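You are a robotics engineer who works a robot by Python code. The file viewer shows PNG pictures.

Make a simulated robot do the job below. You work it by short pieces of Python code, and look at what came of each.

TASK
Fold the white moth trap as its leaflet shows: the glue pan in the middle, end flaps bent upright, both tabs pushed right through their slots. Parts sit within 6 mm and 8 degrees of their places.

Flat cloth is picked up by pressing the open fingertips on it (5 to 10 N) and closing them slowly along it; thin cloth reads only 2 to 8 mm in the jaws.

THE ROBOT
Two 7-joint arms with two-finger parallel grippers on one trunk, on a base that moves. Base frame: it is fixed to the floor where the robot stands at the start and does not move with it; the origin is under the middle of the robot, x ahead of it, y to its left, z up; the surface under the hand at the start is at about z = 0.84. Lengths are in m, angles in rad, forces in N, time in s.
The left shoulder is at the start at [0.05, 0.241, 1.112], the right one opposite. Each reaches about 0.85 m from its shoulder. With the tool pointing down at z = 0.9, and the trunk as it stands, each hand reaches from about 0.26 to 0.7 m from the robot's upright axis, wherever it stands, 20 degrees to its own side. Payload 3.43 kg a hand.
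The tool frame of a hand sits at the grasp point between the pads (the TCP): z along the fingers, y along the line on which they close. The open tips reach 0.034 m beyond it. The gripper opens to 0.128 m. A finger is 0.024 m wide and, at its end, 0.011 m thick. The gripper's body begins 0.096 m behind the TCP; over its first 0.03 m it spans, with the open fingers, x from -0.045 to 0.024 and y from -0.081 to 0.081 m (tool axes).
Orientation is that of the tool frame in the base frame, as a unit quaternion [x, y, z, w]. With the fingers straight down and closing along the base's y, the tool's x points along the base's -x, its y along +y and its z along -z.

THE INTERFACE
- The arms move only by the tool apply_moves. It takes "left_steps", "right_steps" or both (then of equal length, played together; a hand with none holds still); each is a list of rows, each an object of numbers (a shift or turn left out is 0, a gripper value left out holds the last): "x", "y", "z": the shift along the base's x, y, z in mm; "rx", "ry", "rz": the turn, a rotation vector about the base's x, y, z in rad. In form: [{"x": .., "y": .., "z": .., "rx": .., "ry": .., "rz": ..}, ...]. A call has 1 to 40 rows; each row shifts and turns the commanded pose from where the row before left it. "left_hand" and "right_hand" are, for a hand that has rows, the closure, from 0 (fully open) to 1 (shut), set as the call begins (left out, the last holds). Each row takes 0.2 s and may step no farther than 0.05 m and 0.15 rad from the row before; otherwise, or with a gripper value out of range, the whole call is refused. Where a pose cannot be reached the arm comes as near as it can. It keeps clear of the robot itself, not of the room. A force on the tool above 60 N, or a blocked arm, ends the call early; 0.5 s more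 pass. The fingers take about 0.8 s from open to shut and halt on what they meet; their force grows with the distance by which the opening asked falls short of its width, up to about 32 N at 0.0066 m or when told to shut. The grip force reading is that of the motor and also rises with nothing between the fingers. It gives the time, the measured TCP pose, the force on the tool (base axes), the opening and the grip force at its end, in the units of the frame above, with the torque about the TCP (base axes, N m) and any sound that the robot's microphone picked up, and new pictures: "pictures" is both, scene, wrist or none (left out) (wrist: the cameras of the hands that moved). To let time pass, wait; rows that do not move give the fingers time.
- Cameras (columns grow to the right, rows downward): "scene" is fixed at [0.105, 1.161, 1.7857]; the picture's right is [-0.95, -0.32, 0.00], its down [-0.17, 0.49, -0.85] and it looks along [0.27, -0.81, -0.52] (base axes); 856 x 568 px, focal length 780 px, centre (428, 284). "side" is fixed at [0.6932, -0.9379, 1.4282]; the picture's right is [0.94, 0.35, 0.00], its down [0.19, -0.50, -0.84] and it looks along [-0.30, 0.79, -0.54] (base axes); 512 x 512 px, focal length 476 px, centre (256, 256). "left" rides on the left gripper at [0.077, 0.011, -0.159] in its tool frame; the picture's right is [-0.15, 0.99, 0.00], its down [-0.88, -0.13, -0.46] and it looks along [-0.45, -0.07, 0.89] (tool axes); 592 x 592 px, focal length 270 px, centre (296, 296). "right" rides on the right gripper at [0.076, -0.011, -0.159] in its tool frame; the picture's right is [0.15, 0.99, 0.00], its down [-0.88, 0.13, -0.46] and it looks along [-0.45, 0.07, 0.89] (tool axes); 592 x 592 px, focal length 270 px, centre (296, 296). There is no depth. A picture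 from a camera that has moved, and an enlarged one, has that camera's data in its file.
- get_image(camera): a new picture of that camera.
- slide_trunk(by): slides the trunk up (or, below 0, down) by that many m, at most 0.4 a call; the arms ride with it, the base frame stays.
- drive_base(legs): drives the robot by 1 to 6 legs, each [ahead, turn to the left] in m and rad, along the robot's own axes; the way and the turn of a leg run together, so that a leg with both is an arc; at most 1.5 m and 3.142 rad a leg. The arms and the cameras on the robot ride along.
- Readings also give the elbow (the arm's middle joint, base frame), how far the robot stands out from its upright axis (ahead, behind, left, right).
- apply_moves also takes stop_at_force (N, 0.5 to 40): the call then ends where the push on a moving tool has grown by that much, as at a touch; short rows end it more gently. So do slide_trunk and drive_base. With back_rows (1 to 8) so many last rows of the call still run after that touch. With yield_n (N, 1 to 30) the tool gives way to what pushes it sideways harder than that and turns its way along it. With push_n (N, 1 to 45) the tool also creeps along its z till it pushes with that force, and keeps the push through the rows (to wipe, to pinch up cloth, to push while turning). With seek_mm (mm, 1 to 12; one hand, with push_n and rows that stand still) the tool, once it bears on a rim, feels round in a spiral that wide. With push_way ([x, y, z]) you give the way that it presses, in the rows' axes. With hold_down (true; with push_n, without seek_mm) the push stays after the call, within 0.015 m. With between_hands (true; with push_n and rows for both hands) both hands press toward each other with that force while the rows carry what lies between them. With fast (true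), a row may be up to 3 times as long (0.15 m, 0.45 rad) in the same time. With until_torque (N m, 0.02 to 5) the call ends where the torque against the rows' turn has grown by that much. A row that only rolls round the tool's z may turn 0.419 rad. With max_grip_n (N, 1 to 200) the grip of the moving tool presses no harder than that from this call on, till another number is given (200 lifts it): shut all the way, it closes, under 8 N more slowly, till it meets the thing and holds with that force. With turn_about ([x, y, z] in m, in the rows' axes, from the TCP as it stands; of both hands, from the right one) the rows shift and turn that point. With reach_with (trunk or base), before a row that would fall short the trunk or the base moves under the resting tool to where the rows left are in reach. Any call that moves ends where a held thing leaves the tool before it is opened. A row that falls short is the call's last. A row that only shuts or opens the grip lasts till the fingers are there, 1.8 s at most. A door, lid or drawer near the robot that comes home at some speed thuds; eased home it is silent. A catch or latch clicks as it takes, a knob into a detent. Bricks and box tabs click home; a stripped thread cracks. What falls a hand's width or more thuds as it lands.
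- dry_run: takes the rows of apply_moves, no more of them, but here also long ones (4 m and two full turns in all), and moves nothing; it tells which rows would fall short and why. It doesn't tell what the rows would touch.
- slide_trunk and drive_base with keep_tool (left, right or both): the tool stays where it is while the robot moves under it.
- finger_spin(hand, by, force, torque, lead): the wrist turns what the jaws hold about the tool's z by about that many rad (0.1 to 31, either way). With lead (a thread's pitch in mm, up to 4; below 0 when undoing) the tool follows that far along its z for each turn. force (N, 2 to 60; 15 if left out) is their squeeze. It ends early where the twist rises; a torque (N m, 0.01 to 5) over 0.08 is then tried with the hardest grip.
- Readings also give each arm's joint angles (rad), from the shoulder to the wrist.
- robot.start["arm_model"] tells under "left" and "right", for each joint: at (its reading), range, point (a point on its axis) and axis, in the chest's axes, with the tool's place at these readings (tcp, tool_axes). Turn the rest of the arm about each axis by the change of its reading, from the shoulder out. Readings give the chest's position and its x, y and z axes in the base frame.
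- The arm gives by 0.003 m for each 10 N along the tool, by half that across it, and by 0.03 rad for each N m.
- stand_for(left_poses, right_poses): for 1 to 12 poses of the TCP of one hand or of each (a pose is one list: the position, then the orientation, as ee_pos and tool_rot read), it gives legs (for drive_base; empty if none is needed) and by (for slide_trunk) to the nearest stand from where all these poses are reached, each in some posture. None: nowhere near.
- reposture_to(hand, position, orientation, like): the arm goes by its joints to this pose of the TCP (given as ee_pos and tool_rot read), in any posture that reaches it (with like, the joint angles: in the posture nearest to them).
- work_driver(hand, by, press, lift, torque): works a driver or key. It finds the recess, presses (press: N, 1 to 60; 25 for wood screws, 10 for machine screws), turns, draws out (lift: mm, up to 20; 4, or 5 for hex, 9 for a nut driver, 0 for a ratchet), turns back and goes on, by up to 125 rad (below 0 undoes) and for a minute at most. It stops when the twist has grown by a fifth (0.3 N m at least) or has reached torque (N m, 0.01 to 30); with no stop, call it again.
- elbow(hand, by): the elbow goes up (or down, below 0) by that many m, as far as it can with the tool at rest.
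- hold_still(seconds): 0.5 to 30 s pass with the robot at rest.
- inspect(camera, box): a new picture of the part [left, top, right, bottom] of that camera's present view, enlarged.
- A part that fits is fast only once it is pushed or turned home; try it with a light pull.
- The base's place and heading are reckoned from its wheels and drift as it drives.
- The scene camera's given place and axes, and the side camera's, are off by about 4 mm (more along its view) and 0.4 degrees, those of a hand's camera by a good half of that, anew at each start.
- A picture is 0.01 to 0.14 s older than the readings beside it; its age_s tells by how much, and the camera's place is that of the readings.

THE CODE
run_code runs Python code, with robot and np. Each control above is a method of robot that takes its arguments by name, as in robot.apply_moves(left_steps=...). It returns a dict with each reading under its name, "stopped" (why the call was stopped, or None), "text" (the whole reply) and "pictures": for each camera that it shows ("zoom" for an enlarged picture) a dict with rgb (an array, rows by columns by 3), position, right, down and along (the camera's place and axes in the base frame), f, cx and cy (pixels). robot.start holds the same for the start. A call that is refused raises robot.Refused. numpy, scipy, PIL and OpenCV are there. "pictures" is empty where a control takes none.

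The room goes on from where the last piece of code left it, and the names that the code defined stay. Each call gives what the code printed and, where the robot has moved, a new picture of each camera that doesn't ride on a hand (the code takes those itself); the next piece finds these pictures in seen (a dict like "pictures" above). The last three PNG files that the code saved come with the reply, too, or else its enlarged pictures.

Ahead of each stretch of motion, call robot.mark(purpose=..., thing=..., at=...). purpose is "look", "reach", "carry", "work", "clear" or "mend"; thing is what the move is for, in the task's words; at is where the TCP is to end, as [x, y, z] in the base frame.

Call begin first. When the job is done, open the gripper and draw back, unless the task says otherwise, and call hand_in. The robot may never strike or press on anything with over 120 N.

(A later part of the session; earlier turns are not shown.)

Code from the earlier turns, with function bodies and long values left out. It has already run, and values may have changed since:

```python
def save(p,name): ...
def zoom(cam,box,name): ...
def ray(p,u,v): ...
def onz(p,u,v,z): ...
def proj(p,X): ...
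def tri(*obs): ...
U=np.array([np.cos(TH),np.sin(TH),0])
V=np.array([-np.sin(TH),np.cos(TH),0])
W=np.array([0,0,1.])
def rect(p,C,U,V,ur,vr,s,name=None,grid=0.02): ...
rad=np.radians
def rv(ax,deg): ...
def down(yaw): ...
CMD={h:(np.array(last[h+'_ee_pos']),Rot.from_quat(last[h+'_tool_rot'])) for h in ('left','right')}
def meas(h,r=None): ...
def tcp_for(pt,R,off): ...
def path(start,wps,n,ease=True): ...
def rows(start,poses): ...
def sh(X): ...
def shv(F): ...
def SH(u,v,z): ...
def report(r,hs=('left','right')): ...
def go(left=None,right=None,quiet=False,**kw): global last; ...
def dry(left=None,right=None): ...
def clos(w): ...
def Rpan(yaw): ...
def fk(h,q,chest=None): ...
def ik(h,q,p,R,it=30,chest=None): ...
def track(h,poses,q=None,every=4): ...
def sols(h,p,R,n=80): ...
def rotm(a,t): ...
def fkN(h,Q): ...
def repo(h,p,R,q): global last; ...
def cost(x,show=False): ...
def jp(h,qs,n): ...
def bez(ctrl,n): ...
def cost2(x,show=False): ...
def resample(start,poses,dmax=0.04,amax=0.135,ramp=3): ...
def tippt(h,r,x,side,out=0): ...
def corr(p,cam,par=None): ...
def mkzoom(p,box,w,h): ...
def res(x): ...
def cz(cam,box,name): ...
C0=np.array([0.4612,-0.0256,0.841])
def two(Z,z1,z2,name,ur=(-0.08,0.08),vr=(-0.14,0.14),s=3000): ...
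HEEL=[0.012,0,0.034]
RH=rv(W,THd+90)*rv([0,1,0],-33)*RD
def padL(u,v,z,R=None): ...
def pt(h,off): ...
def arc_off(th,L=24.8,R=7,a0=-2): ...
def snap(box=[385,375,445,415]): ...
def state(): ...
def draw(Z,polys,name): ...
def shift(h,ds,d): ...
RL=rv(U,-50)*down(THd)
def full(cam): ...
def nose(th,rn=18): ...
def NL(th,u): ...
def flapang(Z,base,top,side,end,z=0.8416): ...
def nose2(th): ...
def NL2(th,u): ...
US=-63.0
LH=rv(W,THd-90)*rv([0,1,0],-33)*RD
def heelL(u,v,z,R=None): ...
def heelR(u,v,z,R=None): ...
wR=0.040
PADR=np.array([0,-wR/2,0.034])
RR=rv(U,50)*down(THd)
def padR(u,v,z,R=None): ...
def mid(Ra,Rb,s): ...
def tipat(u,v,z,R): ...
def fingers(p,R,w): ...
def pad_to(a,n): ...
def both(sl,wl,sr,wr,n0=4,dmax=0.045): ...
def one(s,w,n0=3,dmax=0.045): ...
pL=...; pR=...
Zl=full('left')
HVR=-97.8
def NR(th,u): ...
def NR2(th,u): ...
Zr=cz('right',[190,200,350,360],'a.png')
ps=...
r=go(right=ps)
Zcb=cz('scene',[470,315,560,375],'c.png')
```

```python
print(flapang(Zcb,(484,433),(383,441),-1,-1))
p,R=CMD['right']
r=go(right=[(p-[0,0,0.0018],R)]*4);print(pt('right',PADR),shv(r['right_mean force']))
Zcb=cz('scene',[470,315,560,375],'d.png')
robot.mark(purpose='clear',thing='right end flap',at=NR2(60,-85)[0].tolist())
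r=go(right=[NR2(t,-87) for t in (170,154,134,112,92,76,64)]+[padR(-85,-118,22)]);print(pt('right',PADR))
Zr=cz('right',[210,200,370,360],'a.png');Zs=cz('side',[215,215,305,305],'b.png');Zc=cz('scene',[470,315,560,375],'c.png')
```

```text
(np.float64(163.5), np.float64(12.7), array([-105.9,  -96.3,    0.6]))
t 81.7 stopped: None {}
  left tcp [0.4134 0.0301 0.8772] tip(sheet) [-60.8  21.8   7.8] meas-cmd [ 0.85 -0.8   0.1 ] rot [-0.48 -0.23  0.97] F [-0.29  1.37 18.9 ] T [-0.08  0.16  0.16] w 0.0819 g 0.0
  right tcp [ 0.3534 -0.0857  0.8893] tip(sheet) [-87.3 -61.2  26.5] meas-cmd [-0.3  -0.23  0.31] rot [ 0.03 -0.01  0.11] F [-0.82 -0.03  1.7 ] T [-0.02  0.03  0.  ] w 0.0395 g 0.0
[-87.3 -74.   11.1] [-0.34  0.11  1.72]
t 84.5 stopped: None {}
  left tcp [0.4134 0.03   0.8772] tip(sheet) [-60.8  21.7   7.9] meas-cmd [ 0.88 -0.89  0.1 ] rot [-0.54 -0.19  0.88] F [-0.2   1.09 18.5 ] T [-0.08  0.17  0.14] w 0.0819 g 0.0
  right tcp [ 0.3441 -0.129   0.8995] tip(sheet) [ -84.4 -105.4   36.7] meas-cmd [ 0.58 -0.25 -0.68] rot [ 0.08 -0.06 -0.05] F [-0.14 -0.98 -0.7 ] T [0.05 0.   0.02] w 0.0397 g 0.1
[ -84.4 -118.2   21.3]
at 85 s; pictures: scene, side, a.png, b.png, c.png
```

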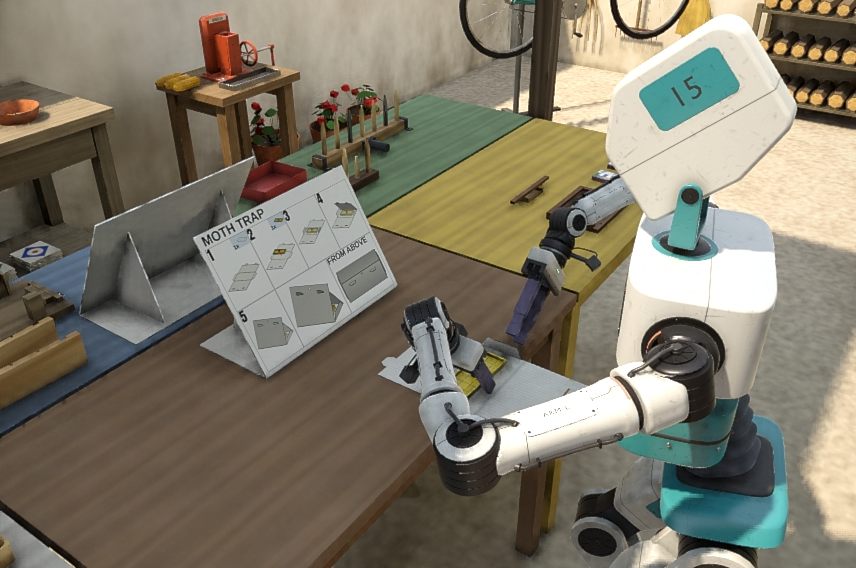

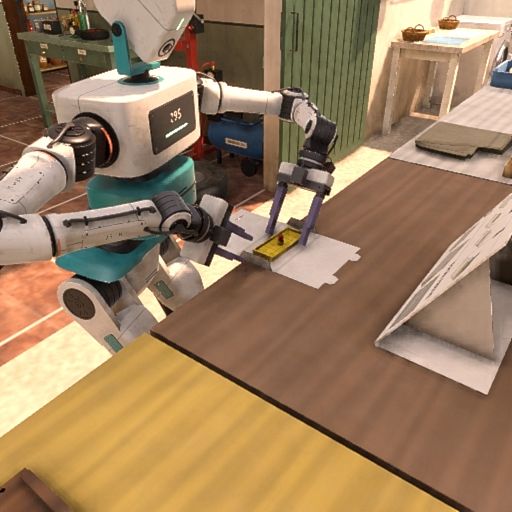

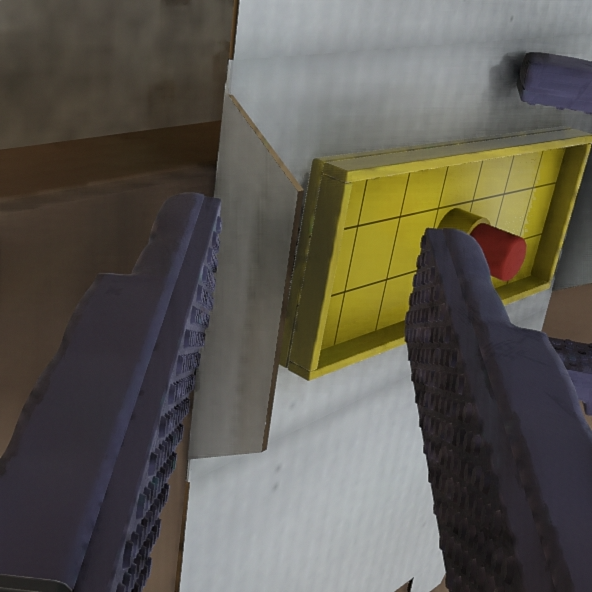

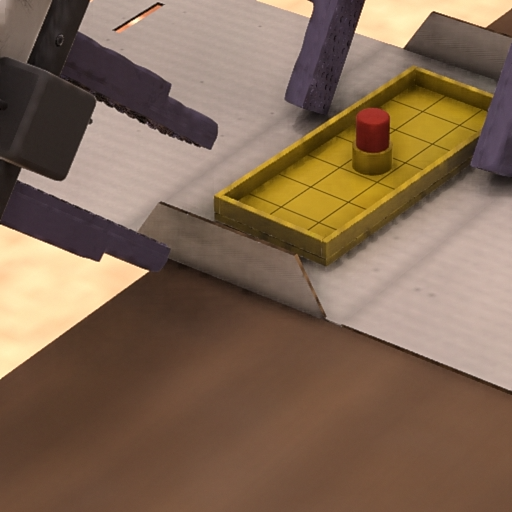

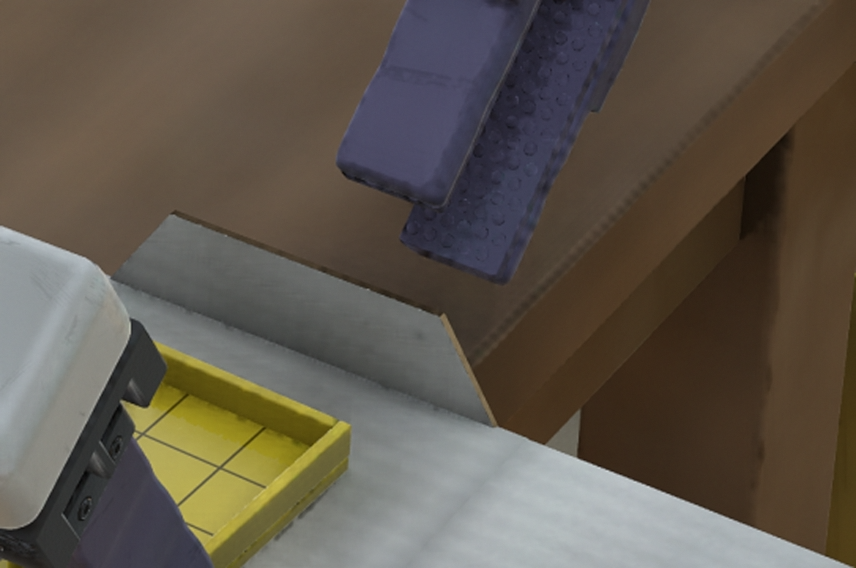

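```python
print(flapang(Zc,(492,427),(440,316),-1,-1),flapang(Zs,(326,316),(299,255),-1,1),flapang(Zr,(233,94),(304,189),-1,-1),flapang(Zr,(189,459),(262,452),-1,1))
for A,B in ((((Zc,440,316),(Zr,304,189)),((Zc,492,427),(Zr,233,94))),(((Zc,172,213),(Zr,266,451),(Zs,299,255)),((Zc,110,278),(Zr,192,458),(Zs,326,316)))):
    a=sh(tri(*A)[0]);b=sh(tri(*B)[0]);print(a,b,np.degrees(np.arctan2(a[2]-b[2],b[1]-a[1])))
print('left flap',flapang(Zs,(402,49),(433,12),1,-1))
print('pan corners',sh(onz(Zr,313,158,0.8416)),sh(onz(Zr,279,365,0.8416)),'flap base',sh(onz(Zr,231,95,0.8416)),sh(onz(Zr,190,459,0.8416)))
Zl=cz('left',[150,130,450,430],'a.png');rect(Zl,np.r_[C0[:2],0.8418],U,V,(-0.16,0.04),(-0.12,0.14),3000,'a.png');
```

```text
(np.float64(92.5), np.float64(5.3), array([-106.3,  -99.1,    0.6])) (np.float64(90.0), np.float64(5.4), array([-14.8, -95.9,   0.6])) (np.float64(87.5), np.float64(3.0), array([-112.4,  -95.5,    0.6])) (np.float64(88.5), np.float64(2.9), array([-17.4, -96.8,   0.6]))
[-96.1 -95.6  25.3] [-110.3  -96.     2.3] 90.99634789650494
[-29.1 -95.5  24.4] [-15.  -96.    1.3] 91.23997476631268
left flap (np.float64(89.0), np.float64(3.3), array([-110.2,  102.5,    0.6]))
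pan corners [-94.2 -63.8   0.6] [-35.6 -65.    0.6] flap base [-112.3  -96.1    0.6] [-17.2 -96.4   0.6]
at 85 s; pictures: a.png
```

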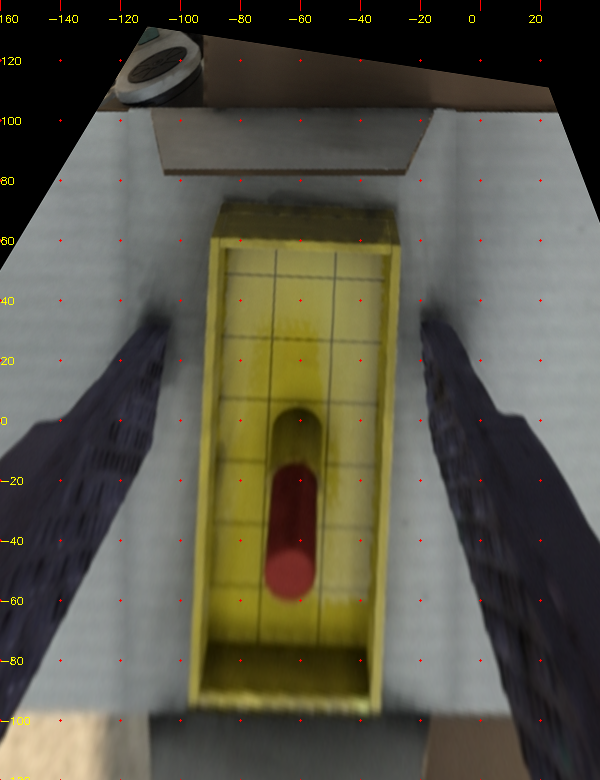

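```python
HC=np.array([0,-0.011,0.034])
def hc(u,v,z,R=None): R=R or RR; return (tcp_for(SH(u,v,z),R,HC),R)
robot.mark(purpose='reach',thing='tab wall',at=hc(90,-103,2)[0].tolist())
ps=one(CMD['right'],[hc(-60,-135,34),hc(50,-130,20),hc(90,-121,2.5)],10)
r=go(right=ps[:2],quiet=True)
r=go(right=ps[2:],right_hand=1.0);print(pt('right',HC),r['right_joint angles'])
def rot_about(pose,P,ax,deg):
    Q=rv(ax,deg);return (P+Q.apply(pose[0]-P),Q*pose[1])
EDGE=SH(-92.5,0,-1)
robot.mark(purpose='work',thing='moth trap sheet (raise the tab wall)',at=rot_about(CMD['left'],EDGE,V,-8.5)[0].tolist())
L0=(CMD['left'][0],LH);CMD['left']=L0
r=go(left=[rot_about(L0,EDGE,V,-a) for a in (0,0.5,2,4,6,7.7,8.5,8.5)],push_n=8,push_way=[0,0,-1],hold_down=True)
Zr=cz('right',[190,170,410,390],'a.png');Zs=cz('side',[230,190,380,340],'b.png')
```

```text
t 87.3 stopped: None {}
  left tcp [0.4134 0.0299 0.8772] tip(sheet) [-60.8  21.6   7.9] meas-cmd [ 0.9  -0.99  0.1 ] rot [-0.54 -0.19  0.88] F [ 1.1   1.25 17.9 ] T [-0.11  0.2   0.09] w 0.0819 g 0.1
  right tcp [ 0.5093 -0.1845  0.8734] tip(sheet) [  89.6 -113.6   10.6] meas-cmd [-0.35  0.24 -0.38] rot [ 0.14 -0.05  0.22] F [ 0.   0.  -0.1] T [ 0.   -0.01 -0.01] w 0.0 g 24.7
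[  89.6 -120.7    2.2] [1.312, 1.098, -1.496, 1.684, 2.168, -0.84, 0.529]
t 89.0 stopped: None {}
  left tcp [0.407  0.0314 0.8809] tip(sheet) [-63.4  21.4  11.8] meas-cmd [ 0.16 -1.29 -0.29] rot [-0.33  0.14  0.51] F [ 0.4 -0.3  9.2] T [-0.06  0.24  0.04] w 0.0817 g 0.1
  right tcp [ 0.5094 -0.1847  0.8733] tip(sheet) [  89.8 -113.8   10.5] meas-cmd [-0.19  0.08 -0.48] rot [ 0.04 -0.12  0.07] F [-0.91 -0.47  0.3 ] T [0.04 0.02 0.  ] w 0.0 g 24.9
at 89 s; pictures: scene, side, a.png, b.png
```

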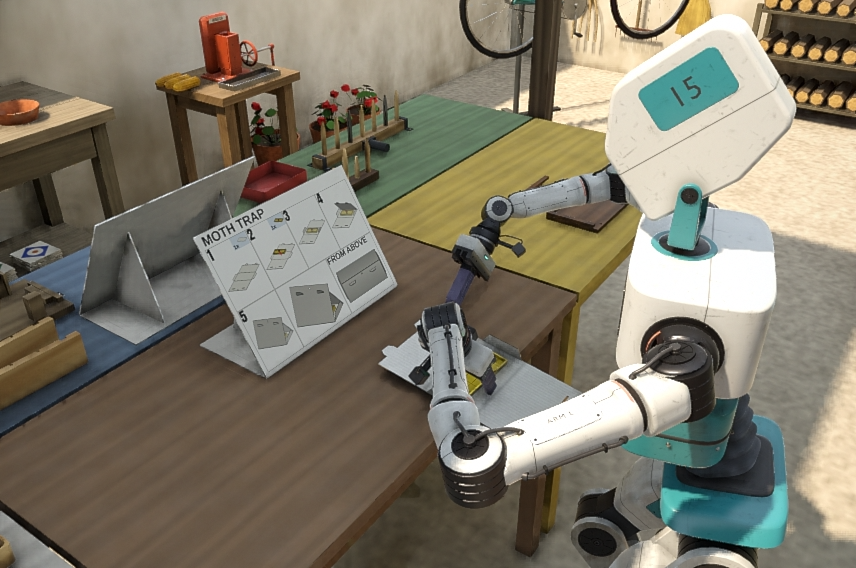

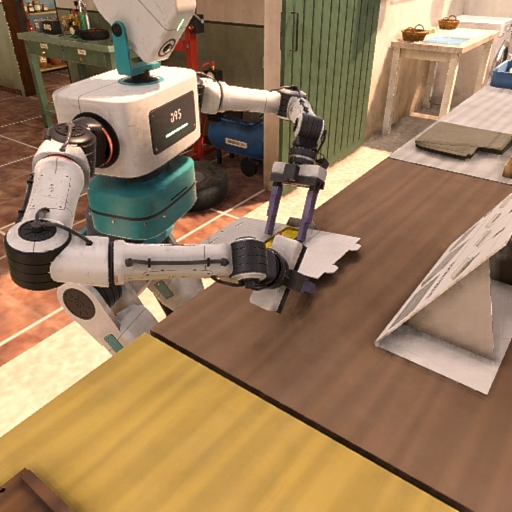

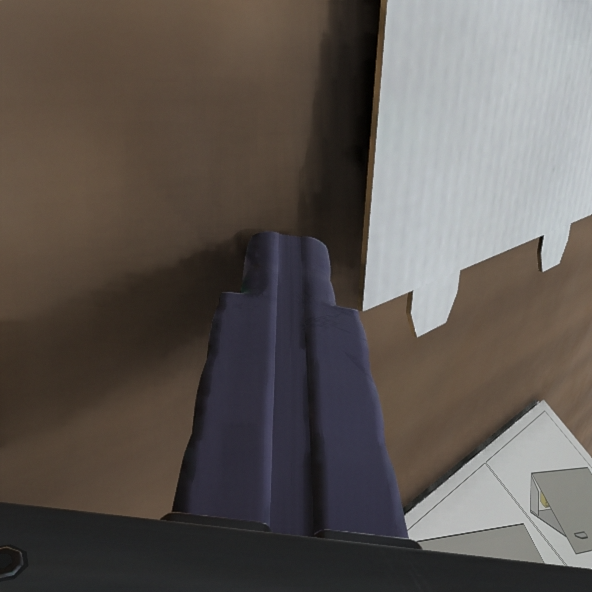

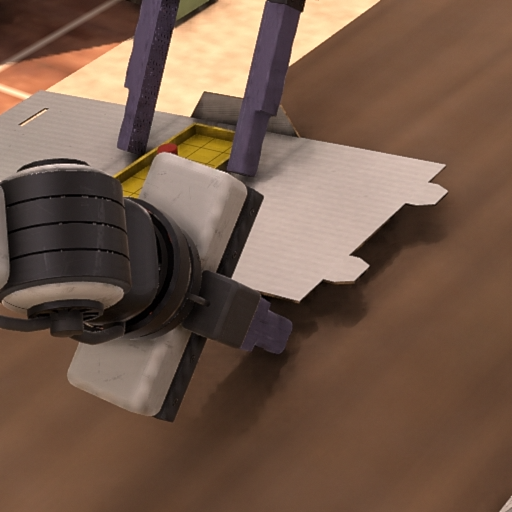

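```python
c,e=tri((Zr,365,309),(Zs,300,300));print(sh(c),e)
if sh(c)[2]>23:
    robot.mark(purpose='reach',thing='tab wall',at=hc(88,-101,2)[0].tolist())
    r=go(right=[hc(89,v,2) for v in (-117,-111,-105,-101,-100)]);print(pt('right',HC))
    robot.mark(purpose='work',thing='tab wall',at=L0[0].tolist())
    L1=(CMD['left'][0],rv(V,-8.5)*LH);CMD['left']=L1
    r=go(left=[rot_about(L1,EDGE,V,a) for a in (1,3,5.5,7.5,8.5,8.5)],push_n=14,push_way=[0,0,-1],hold_down=True);print(pt('left',HEEL))
Zr=cz('right',[190,100,480,390],'a.png');Zs=cz('side',[230,190,380,340],'b.png')
Zl=full('left');rect(Zl,np.r_[C0[:2],0.8418],U,V,(-0.16,0.12),(-0.12,0.14),3000,'c.png');
```

```text
[ 97.5 -94.1  27.2] [1.0, 1.0]
t 90.4 stopped: None {}
  left tcp [0.4067 0.0314 0.8809] tip(sheet) [-63.7  21.4  11.8] meas-cmd [-0.29 -0.08  0.  ] rot [-0.23  0.22  0.42] F [-0.73  0.73  7.3 ] T [-0.12  0.17  0.09] w 0.0818 g 0.0
  right tcp [ 0.5141 -0.1668  0.8728] tip(sheet) [ 89.4 -95.4   9.9] meas-cmd [ 0.44 -2.42 -0.48] rot [-0.07 -0.08  0.21] F [-0.66 -2.79  0.4 ] T [-0.02  0.01  0.01] w 0.0 g 24.8
[  89.4 -102.5    1.5]
t 91.8 stopped: None {}
  left tcp [0.4114 0.0301 0.8756] tip(sheet) [-62.8  21.2   6.3] meas-cmd [-1.19 -0.05 -1.19] rot [-0.54 -0.3   0.49] F [-0.81  0.29 12.9 ] T [-0.04  0.11  0.02] w 0.0819 g 0.1
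  right tcp [ 0.5138 -0.164   0.8743] tip(sheet) [ 88.3 -92.8  11.4] meas-cmd [-0.61  0.19  1.02] rot [-0.07 -0.08  0.21] F [ 0.07 -0.6  -1.6 ] T [-0.06 -0.04  0.03] w 0.0 g 24.6
[-62.9  31.2  -0.4]
at 92 s; pictures: scene, side, a.png, b.png, c.png
```

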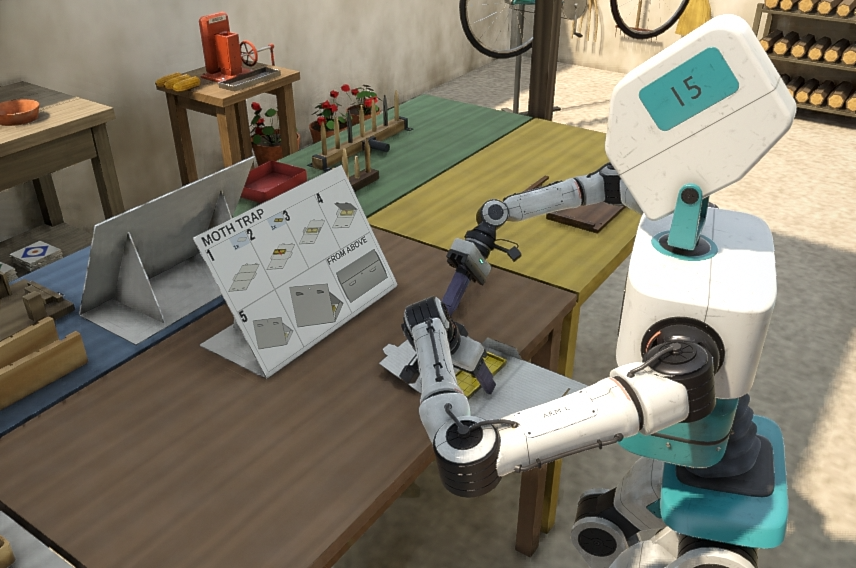

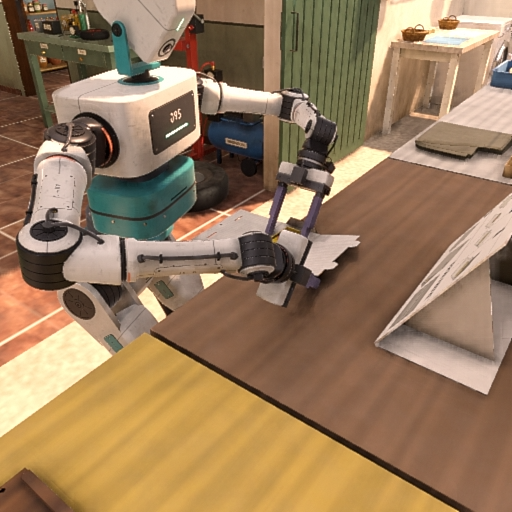

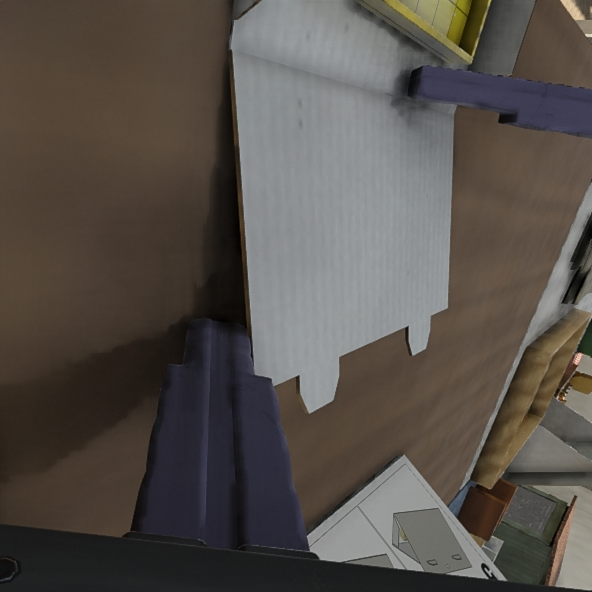

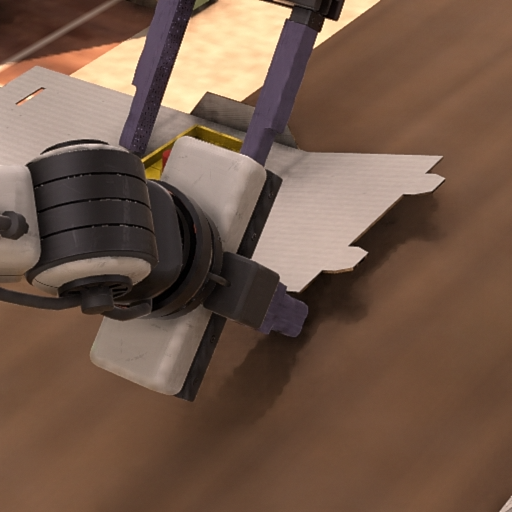

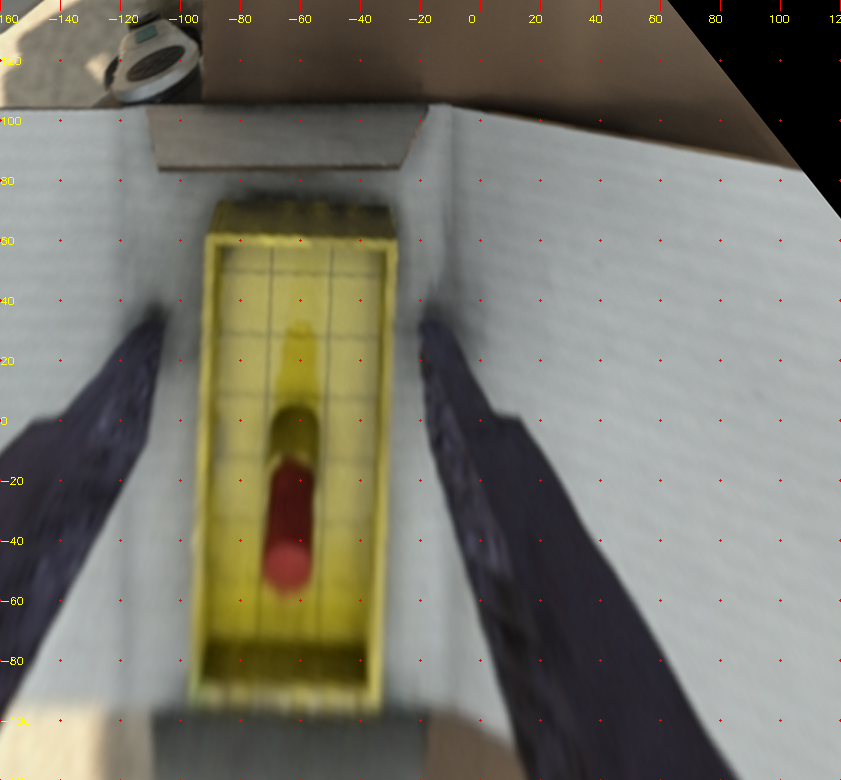

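```python
VE=-96.0
def wallR(phi,uh,r=103,vh=-86,ve=None):
    ve=VE if ve is None else ve
    hgt=16.9+(vh+14.1-ve)*0.839;a=rad(phi)
    if phi<=90:
        un,zt=uh+r*np.cos(a)+0.9*np.sin(a),r*np.sin(a)-0.9*np.cos(a);return hc(un+12,vh,zt-hgt)
    rr=r-hgt;return hc(uh+rr*np.cos(a)+0.9*np.sin(a)+12,vh,rr*np.sin(a)-0.9*np.cos(a))
UH=-9.5
ps=[wallR(p,UH,r_,v) for p,r_,v in ((19,91.5,-100),(22,92.5,-99.5),(26,94,-98.5),(31,96,-97),(37,98,-94.5),(43,100,-91.5),(49,102,-88.5),(53,103,-86.5),(55,103,-86),(55,103,-86),(55,103,-86))]
robot.mark(purpose='work',thing='tab wall',at=ps[-1][0].tolist())
r=go(right=ps);print(pt('right',HC),shv(r['right_mean force']))
Zs=cz('side',[230,180,380,330],'b.png')
Zl=full('left');rect(Zl,np.r_[C0[:2],0.8418],U,V,(-0.16,0.12),(-0.12,0.14),3000,'c.png');
```

```text
t 94.1 stopped: None {}
  left tcp [0.4142 0.0313 0.8772] tip(sheet) [-60.3  23.2   7.8] meas-cmd [2.37 1.92 1.6 ] rot [-0.36 -0.32  0.92] F [ 1.05  2.9  13.9 ] T [-0.04  0.18  0.2 ] w 0.0819 g 0.0
  right tcp [ 0.4943 -0.1461  0.9184] tip(sheet) [ 64.9 -80.9  55.5] meas-cmd [ 2.43 -1.91  0.38] rot [-0.04 -0.29 -0.14] F [ 1.74 -2.83 -0.2 ] T [-0.02 -0.01  0.05] w 0.0 g 25.0
[ 64.9 -87.9  47.1] [ 1.46 -3.76 -1.1 ]
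at 94 s; pictures: scene, side, b.png, c.png
```

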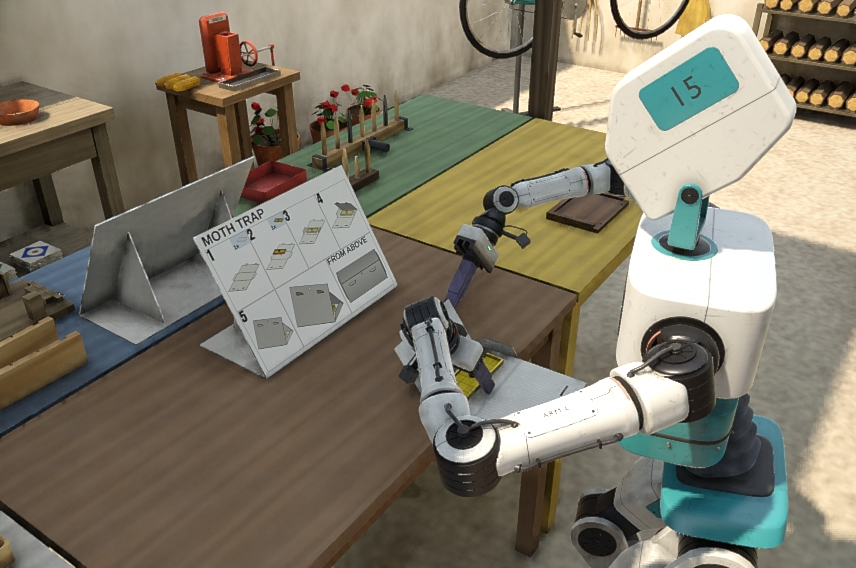

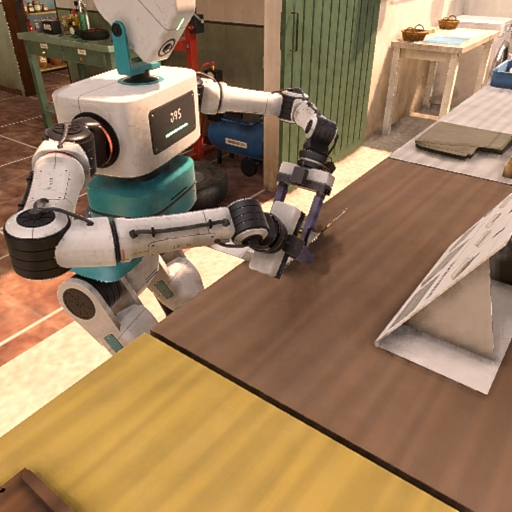

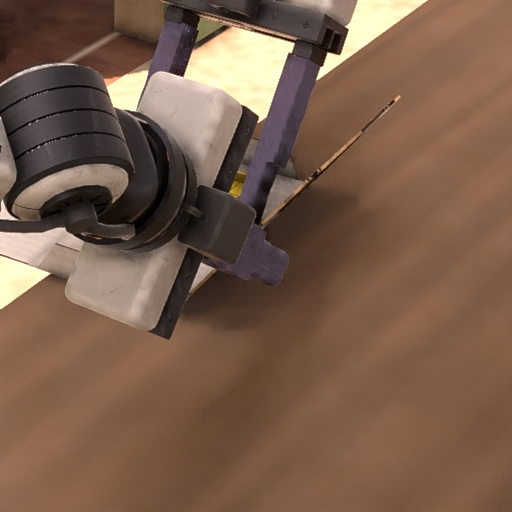

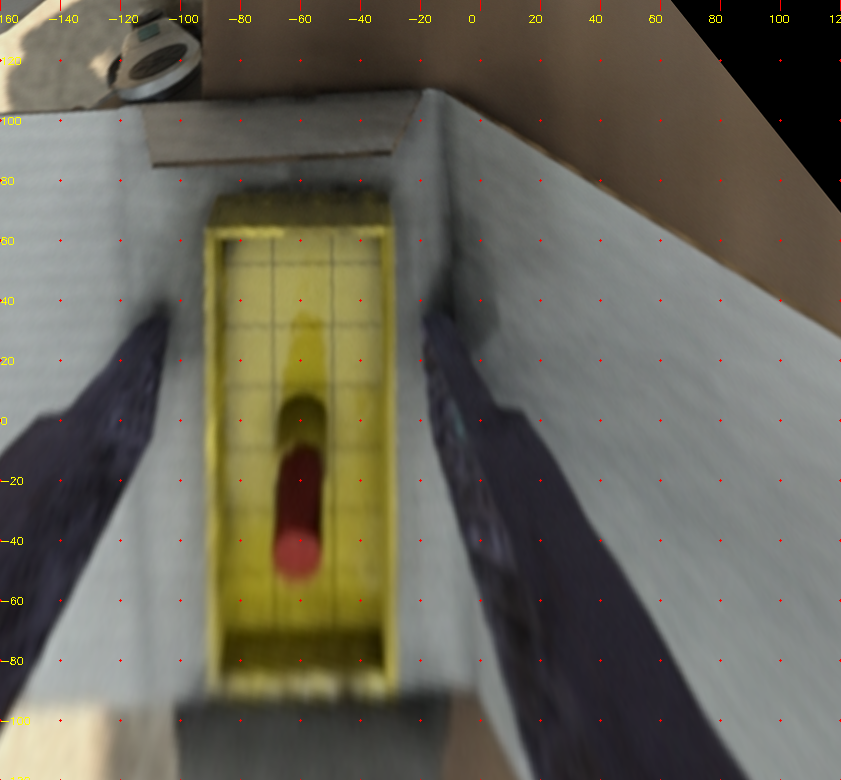

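```python
Zr=cz('right',[190,150,420,380],'a.png');Zc=cz('scene',[380,280,560,400],'b.png');Zl=full('left');save(Zl,'c.png')
```

```text
at 94 s; pictures: a.png, b.png, c.png
```

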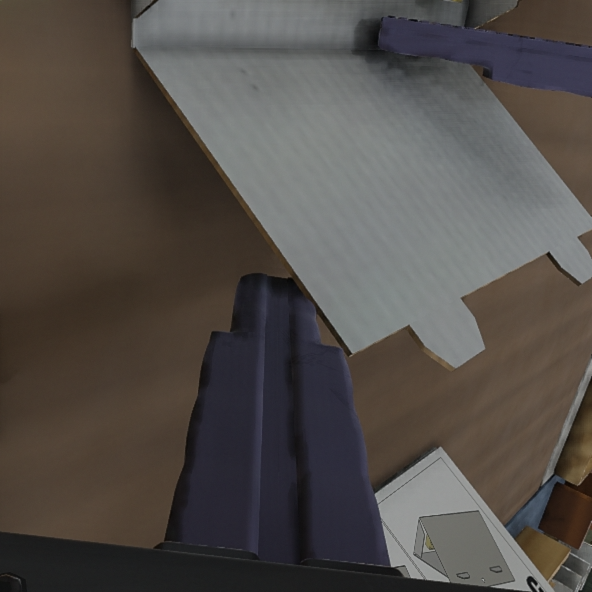

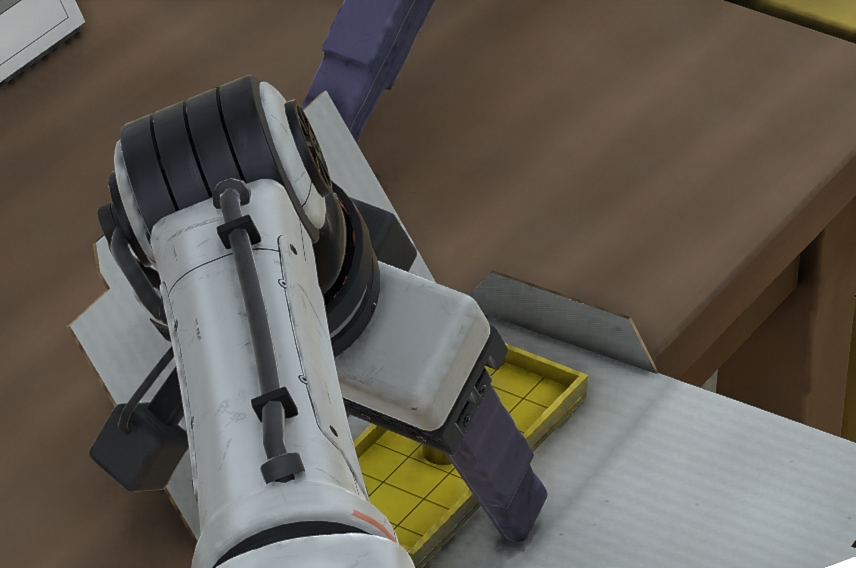

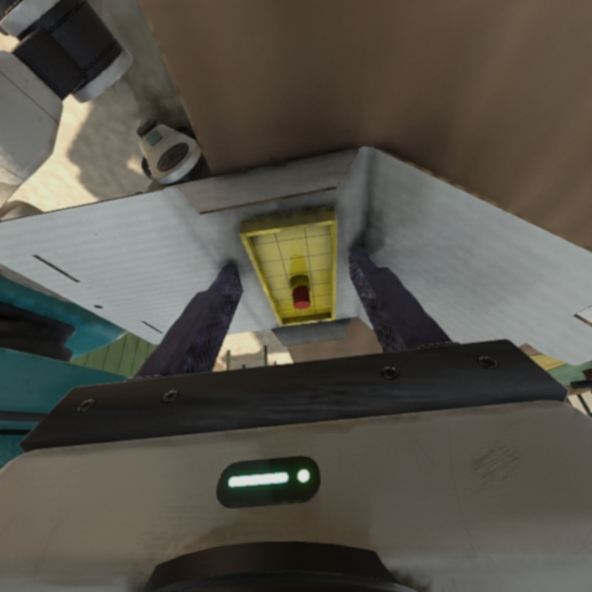

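```python
pl0,Rl0=CMD['left'];pr0,Rr0=CMD['right']
ds=[0,1.5,6,13,22,31,39,44.5,47,47]
lead=[0.5,2,2.3,2.3,2.3,2.3,2.3,2.3,2.3,0.3]
pL=[(pl0+((d+l)*U+3*W)/1000,Rl0) for d,l in zip(ds,lead)]
pR=[(pr0+((d+1.5)*U-k*3.5*V)/1000,Rr0) for d,k in zip(ds,[.6]+[1]*9)]
robot.mark(purpose='carry',thing='moth trap sheet (back onto the table)',at=pL[-1][0].tolist())
r=go(left=pL,right=pR);print(pt('left',HEEL),pt('right',HC))
Zr=cz('right',[190,100,470,380],'a.png')
Zl=cz('left',[130,110,450,430],'c.png');rect(Zl,np.r_[C0[:2],0.8418],U,V,(-0.12,0.08),(-0.12,0.14),3500,'b.png');
```

```text
t 96.4 stopped: None {}
  left tcp [0.4589 0.0179 0.878 ] tip(sheet) [-14.1  22.5   8.6] meas-cmd [ 1.73  1.23 -0.6 ] rot [-0.38  0.04  0.12] F [ 0.58 -0.56  8.6 ] T [-0.07  0.09  0.  ] w 0.0818 g 0.0
  right tcp [ 0.5394 -0.1607  0.9185] tip(sheet) [112.  -82.6  55.7] meas-cmd [ 1.3  -0.14  0.48] rot [ 0.04 -0.11  0.32] F [ 0.09 -0.7  -1.4 ] T [-0.03 -0.03  0.  ] w 0.0 g 25.0
[-14.1  32.5   2. ] [112.1 -89.6  47.2]
at 96 s; pictures: scene, side, a.png, c.png, b.png
```

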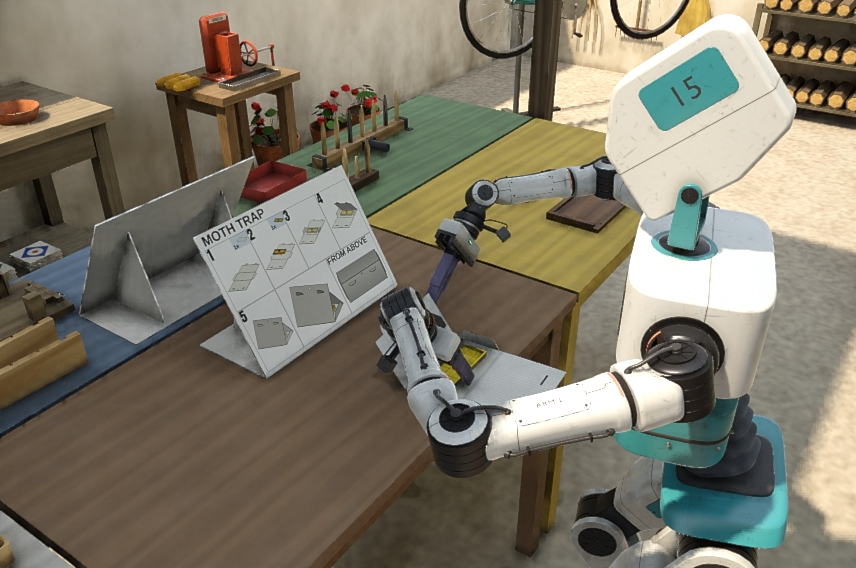

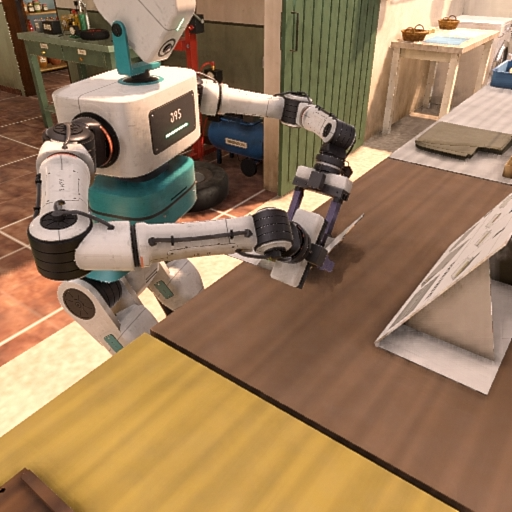

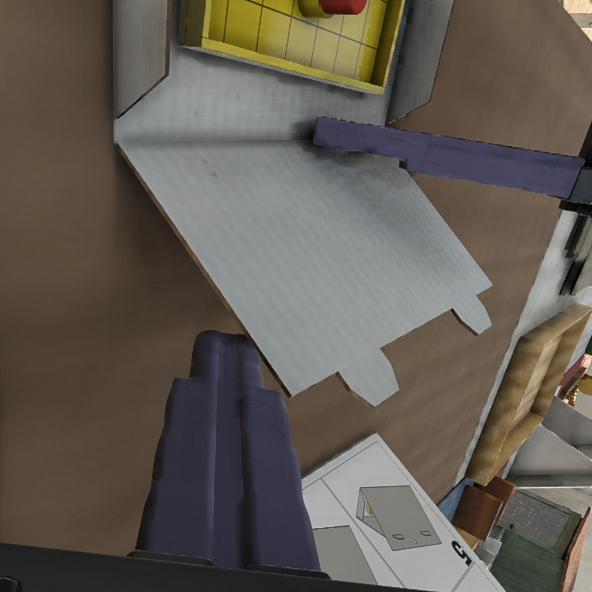

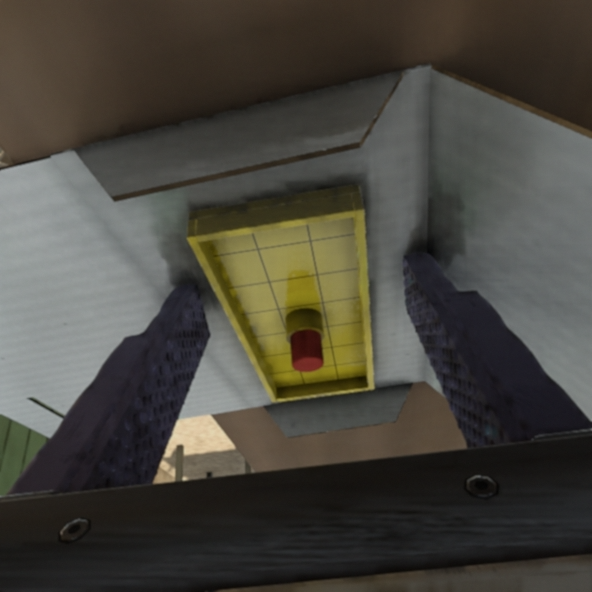

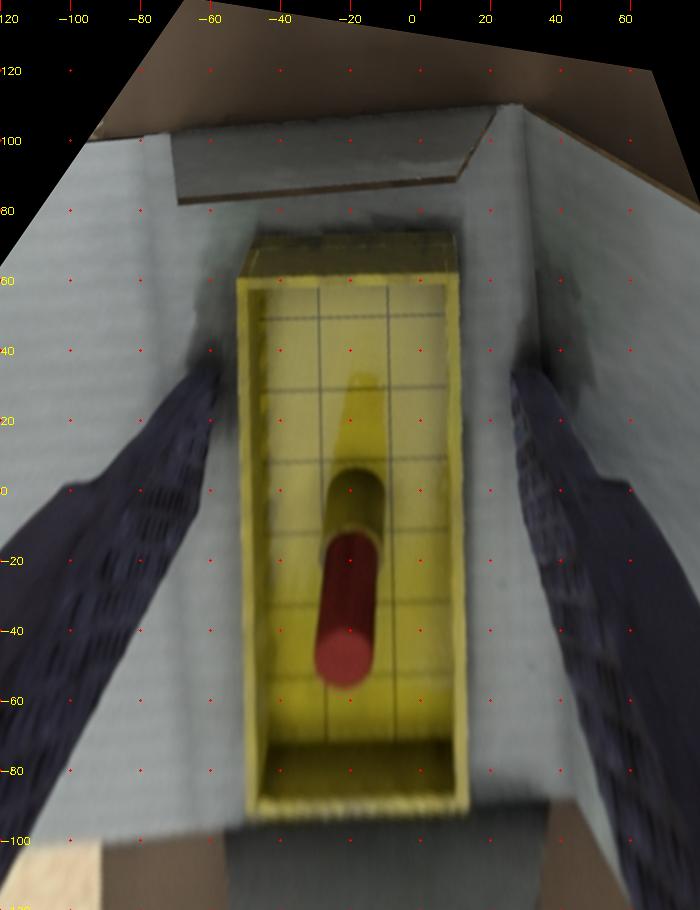

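```python
CMD['left']=(meas('left')[0]-[0,0,0.0045],LH)
LH2=rv(W,4.3)*LH
robot.mark(purpose='mend',thing='glue pan (square it)',at=heelL(-17.3,32,3,LH2)[0].tolist())
r=go(left=[heelL(-14.2,32.5,1),heelL(-14.5,32.5,4,rv(W,0.5)*LH),heelL(-16.5,32,4,rv(W,3)*LH),heelL(-17.3,32,3.5,LH2),heelL(-17.3,32,3.5,LH2)]);print(pt('left',HEEL))
Zr=cz('right',[190,100,470,380],'a.png')
Zl=cz('left',[130,110,450,430],'c.png');rect(Zl,np.r_[C0[:2],0.8418],U,V,(-0.12,0.08),(-0.12,0.14),3500,'b.png');
```

```text
t 97.7 stopped: None {}
  left tcp [0.4558 0.0182 0.8791] tip(sheet) [-15.5  22.2   9.6] meas-cmd [ 0.78  0.23 -0.45] rot [-0.05 -0.36  0.39] F [-0.3  -1.13  1.1 ] T [ 0.03 -0.07 -0.07] w 0.0824 g 0.0
  right tcp [ 0.5396 -0.1605  0.9182] tip(sheet) [112.2 -82.3  55.4] meas-cmd [1.44 0.1  0.18] rot [ 0.03 -0.01  0.11] F [ 0.88 -0.17 -0.6 ] T [-0.05 -0.02  0.  ] w 0.0 g 25.0
[-16.2  32.2   3.1]
at 98 s; pictures: scene, side, a.png, c.png, b.png
```

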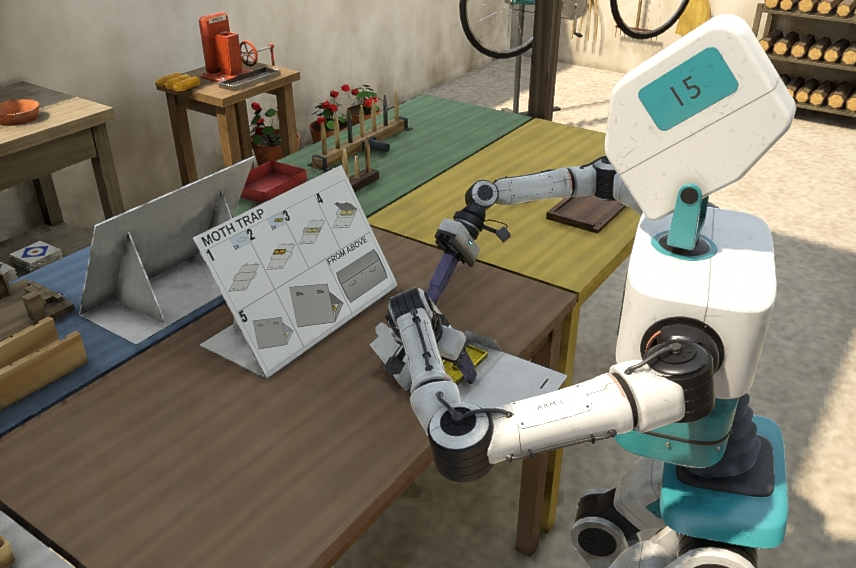

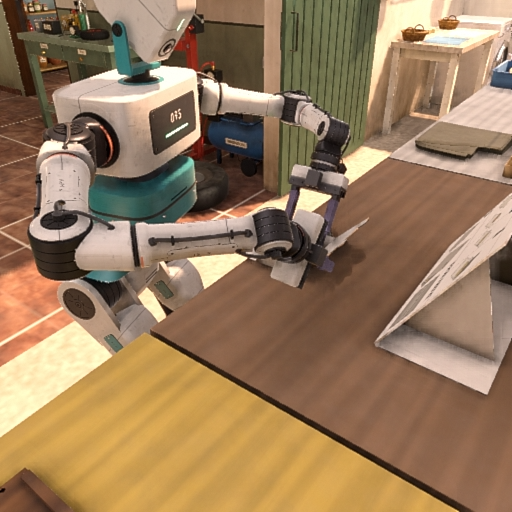

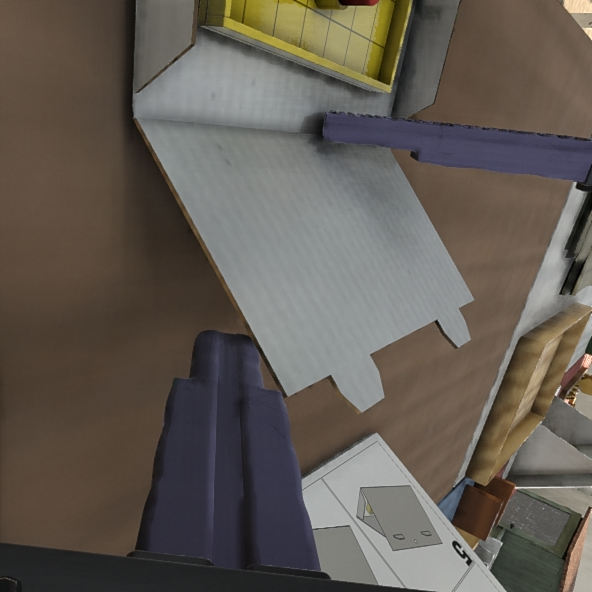

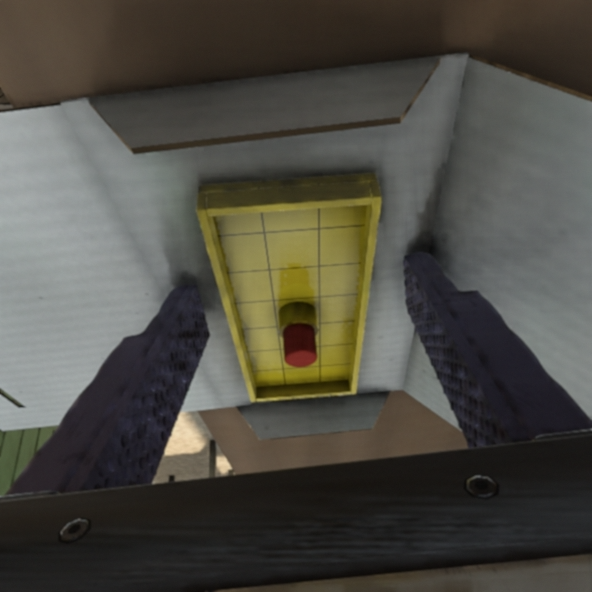

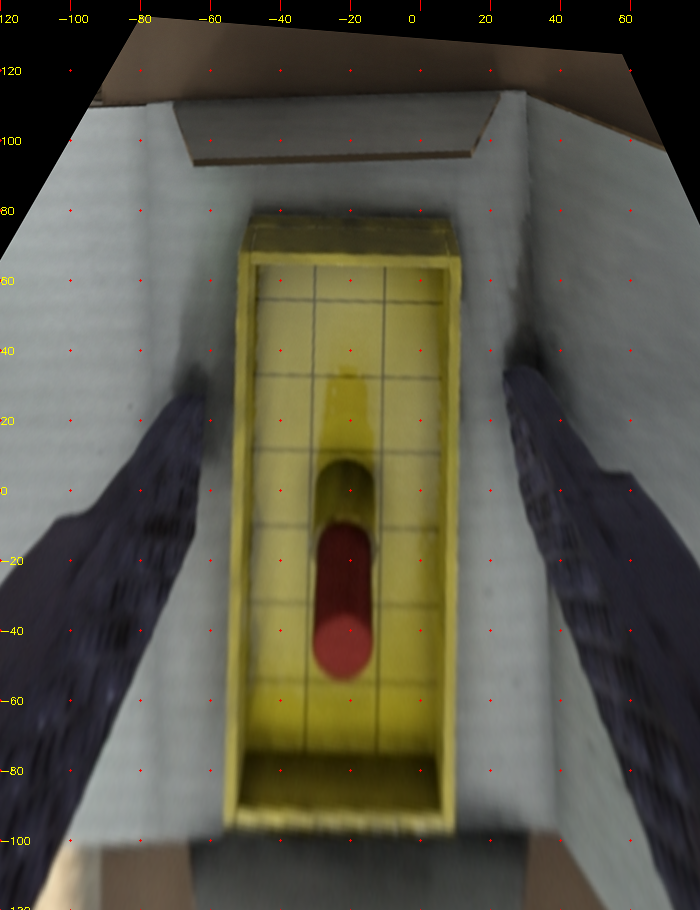

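```python
LH2=rv(W,1.8)*LH
robot.mark(purpose='work',thing='moth trap floor (hold down)',at=heelL(-19.3,32,0,LH2)[0].tolist())
r=go(left=[heelL(-18.5,32,3,rv(W,3)*LH),heelL(-19.5,32,1.5,LH2)],left_hand=clos(0.077),quiet=True)
r=go(left=[CMD['left']]*3,push_n=16,push_way=[0,0,-1],hold_down=True);print(pt('left',HEEL),shv(r['right_mean force']))
Zr=cz('right',[190,100,470,380],'a.png')
Zl=cz('left',[130,110,450,430],'c.png');rect(Zl,np.r_[C0[:2],0.8418],U,V,(-0.12,0.08),(-0.12,0.14),3500,'b.png');Zc=cz('scene',[350,270,530,390],'c.png')
```

```text
t 99.4 stopped: None {}
  left tcp [0.4528 0.0194 0.876 ] tip(sheet) [-19.5  22.4   6.5] meas-cmd [-0.6   0.55 -1.55] rot [-0.15 -0.17  0.7 ] F [-0.06  2.79 16.2 ] T [-0.08  0.26  0.08] w 0.077 g 0.0
  right tcp [ 0.5391 -0.1608  0.9186] tip(sheet) [111.9 -82.8  55.7] meas-cmd [ 1.04 -0.32  0.58] rot [-0.06 -0.13  0.06] F [ 0.45 -1.22 -0.5 ] T [-0.03 -0.02  0.02] w 0.0 g 25.1
[-19.9  32.5  -0. ] [-0.28 -1.06 -1.35]
at 99 s; pictures: scene, side, a.png, b.png, c.png
```

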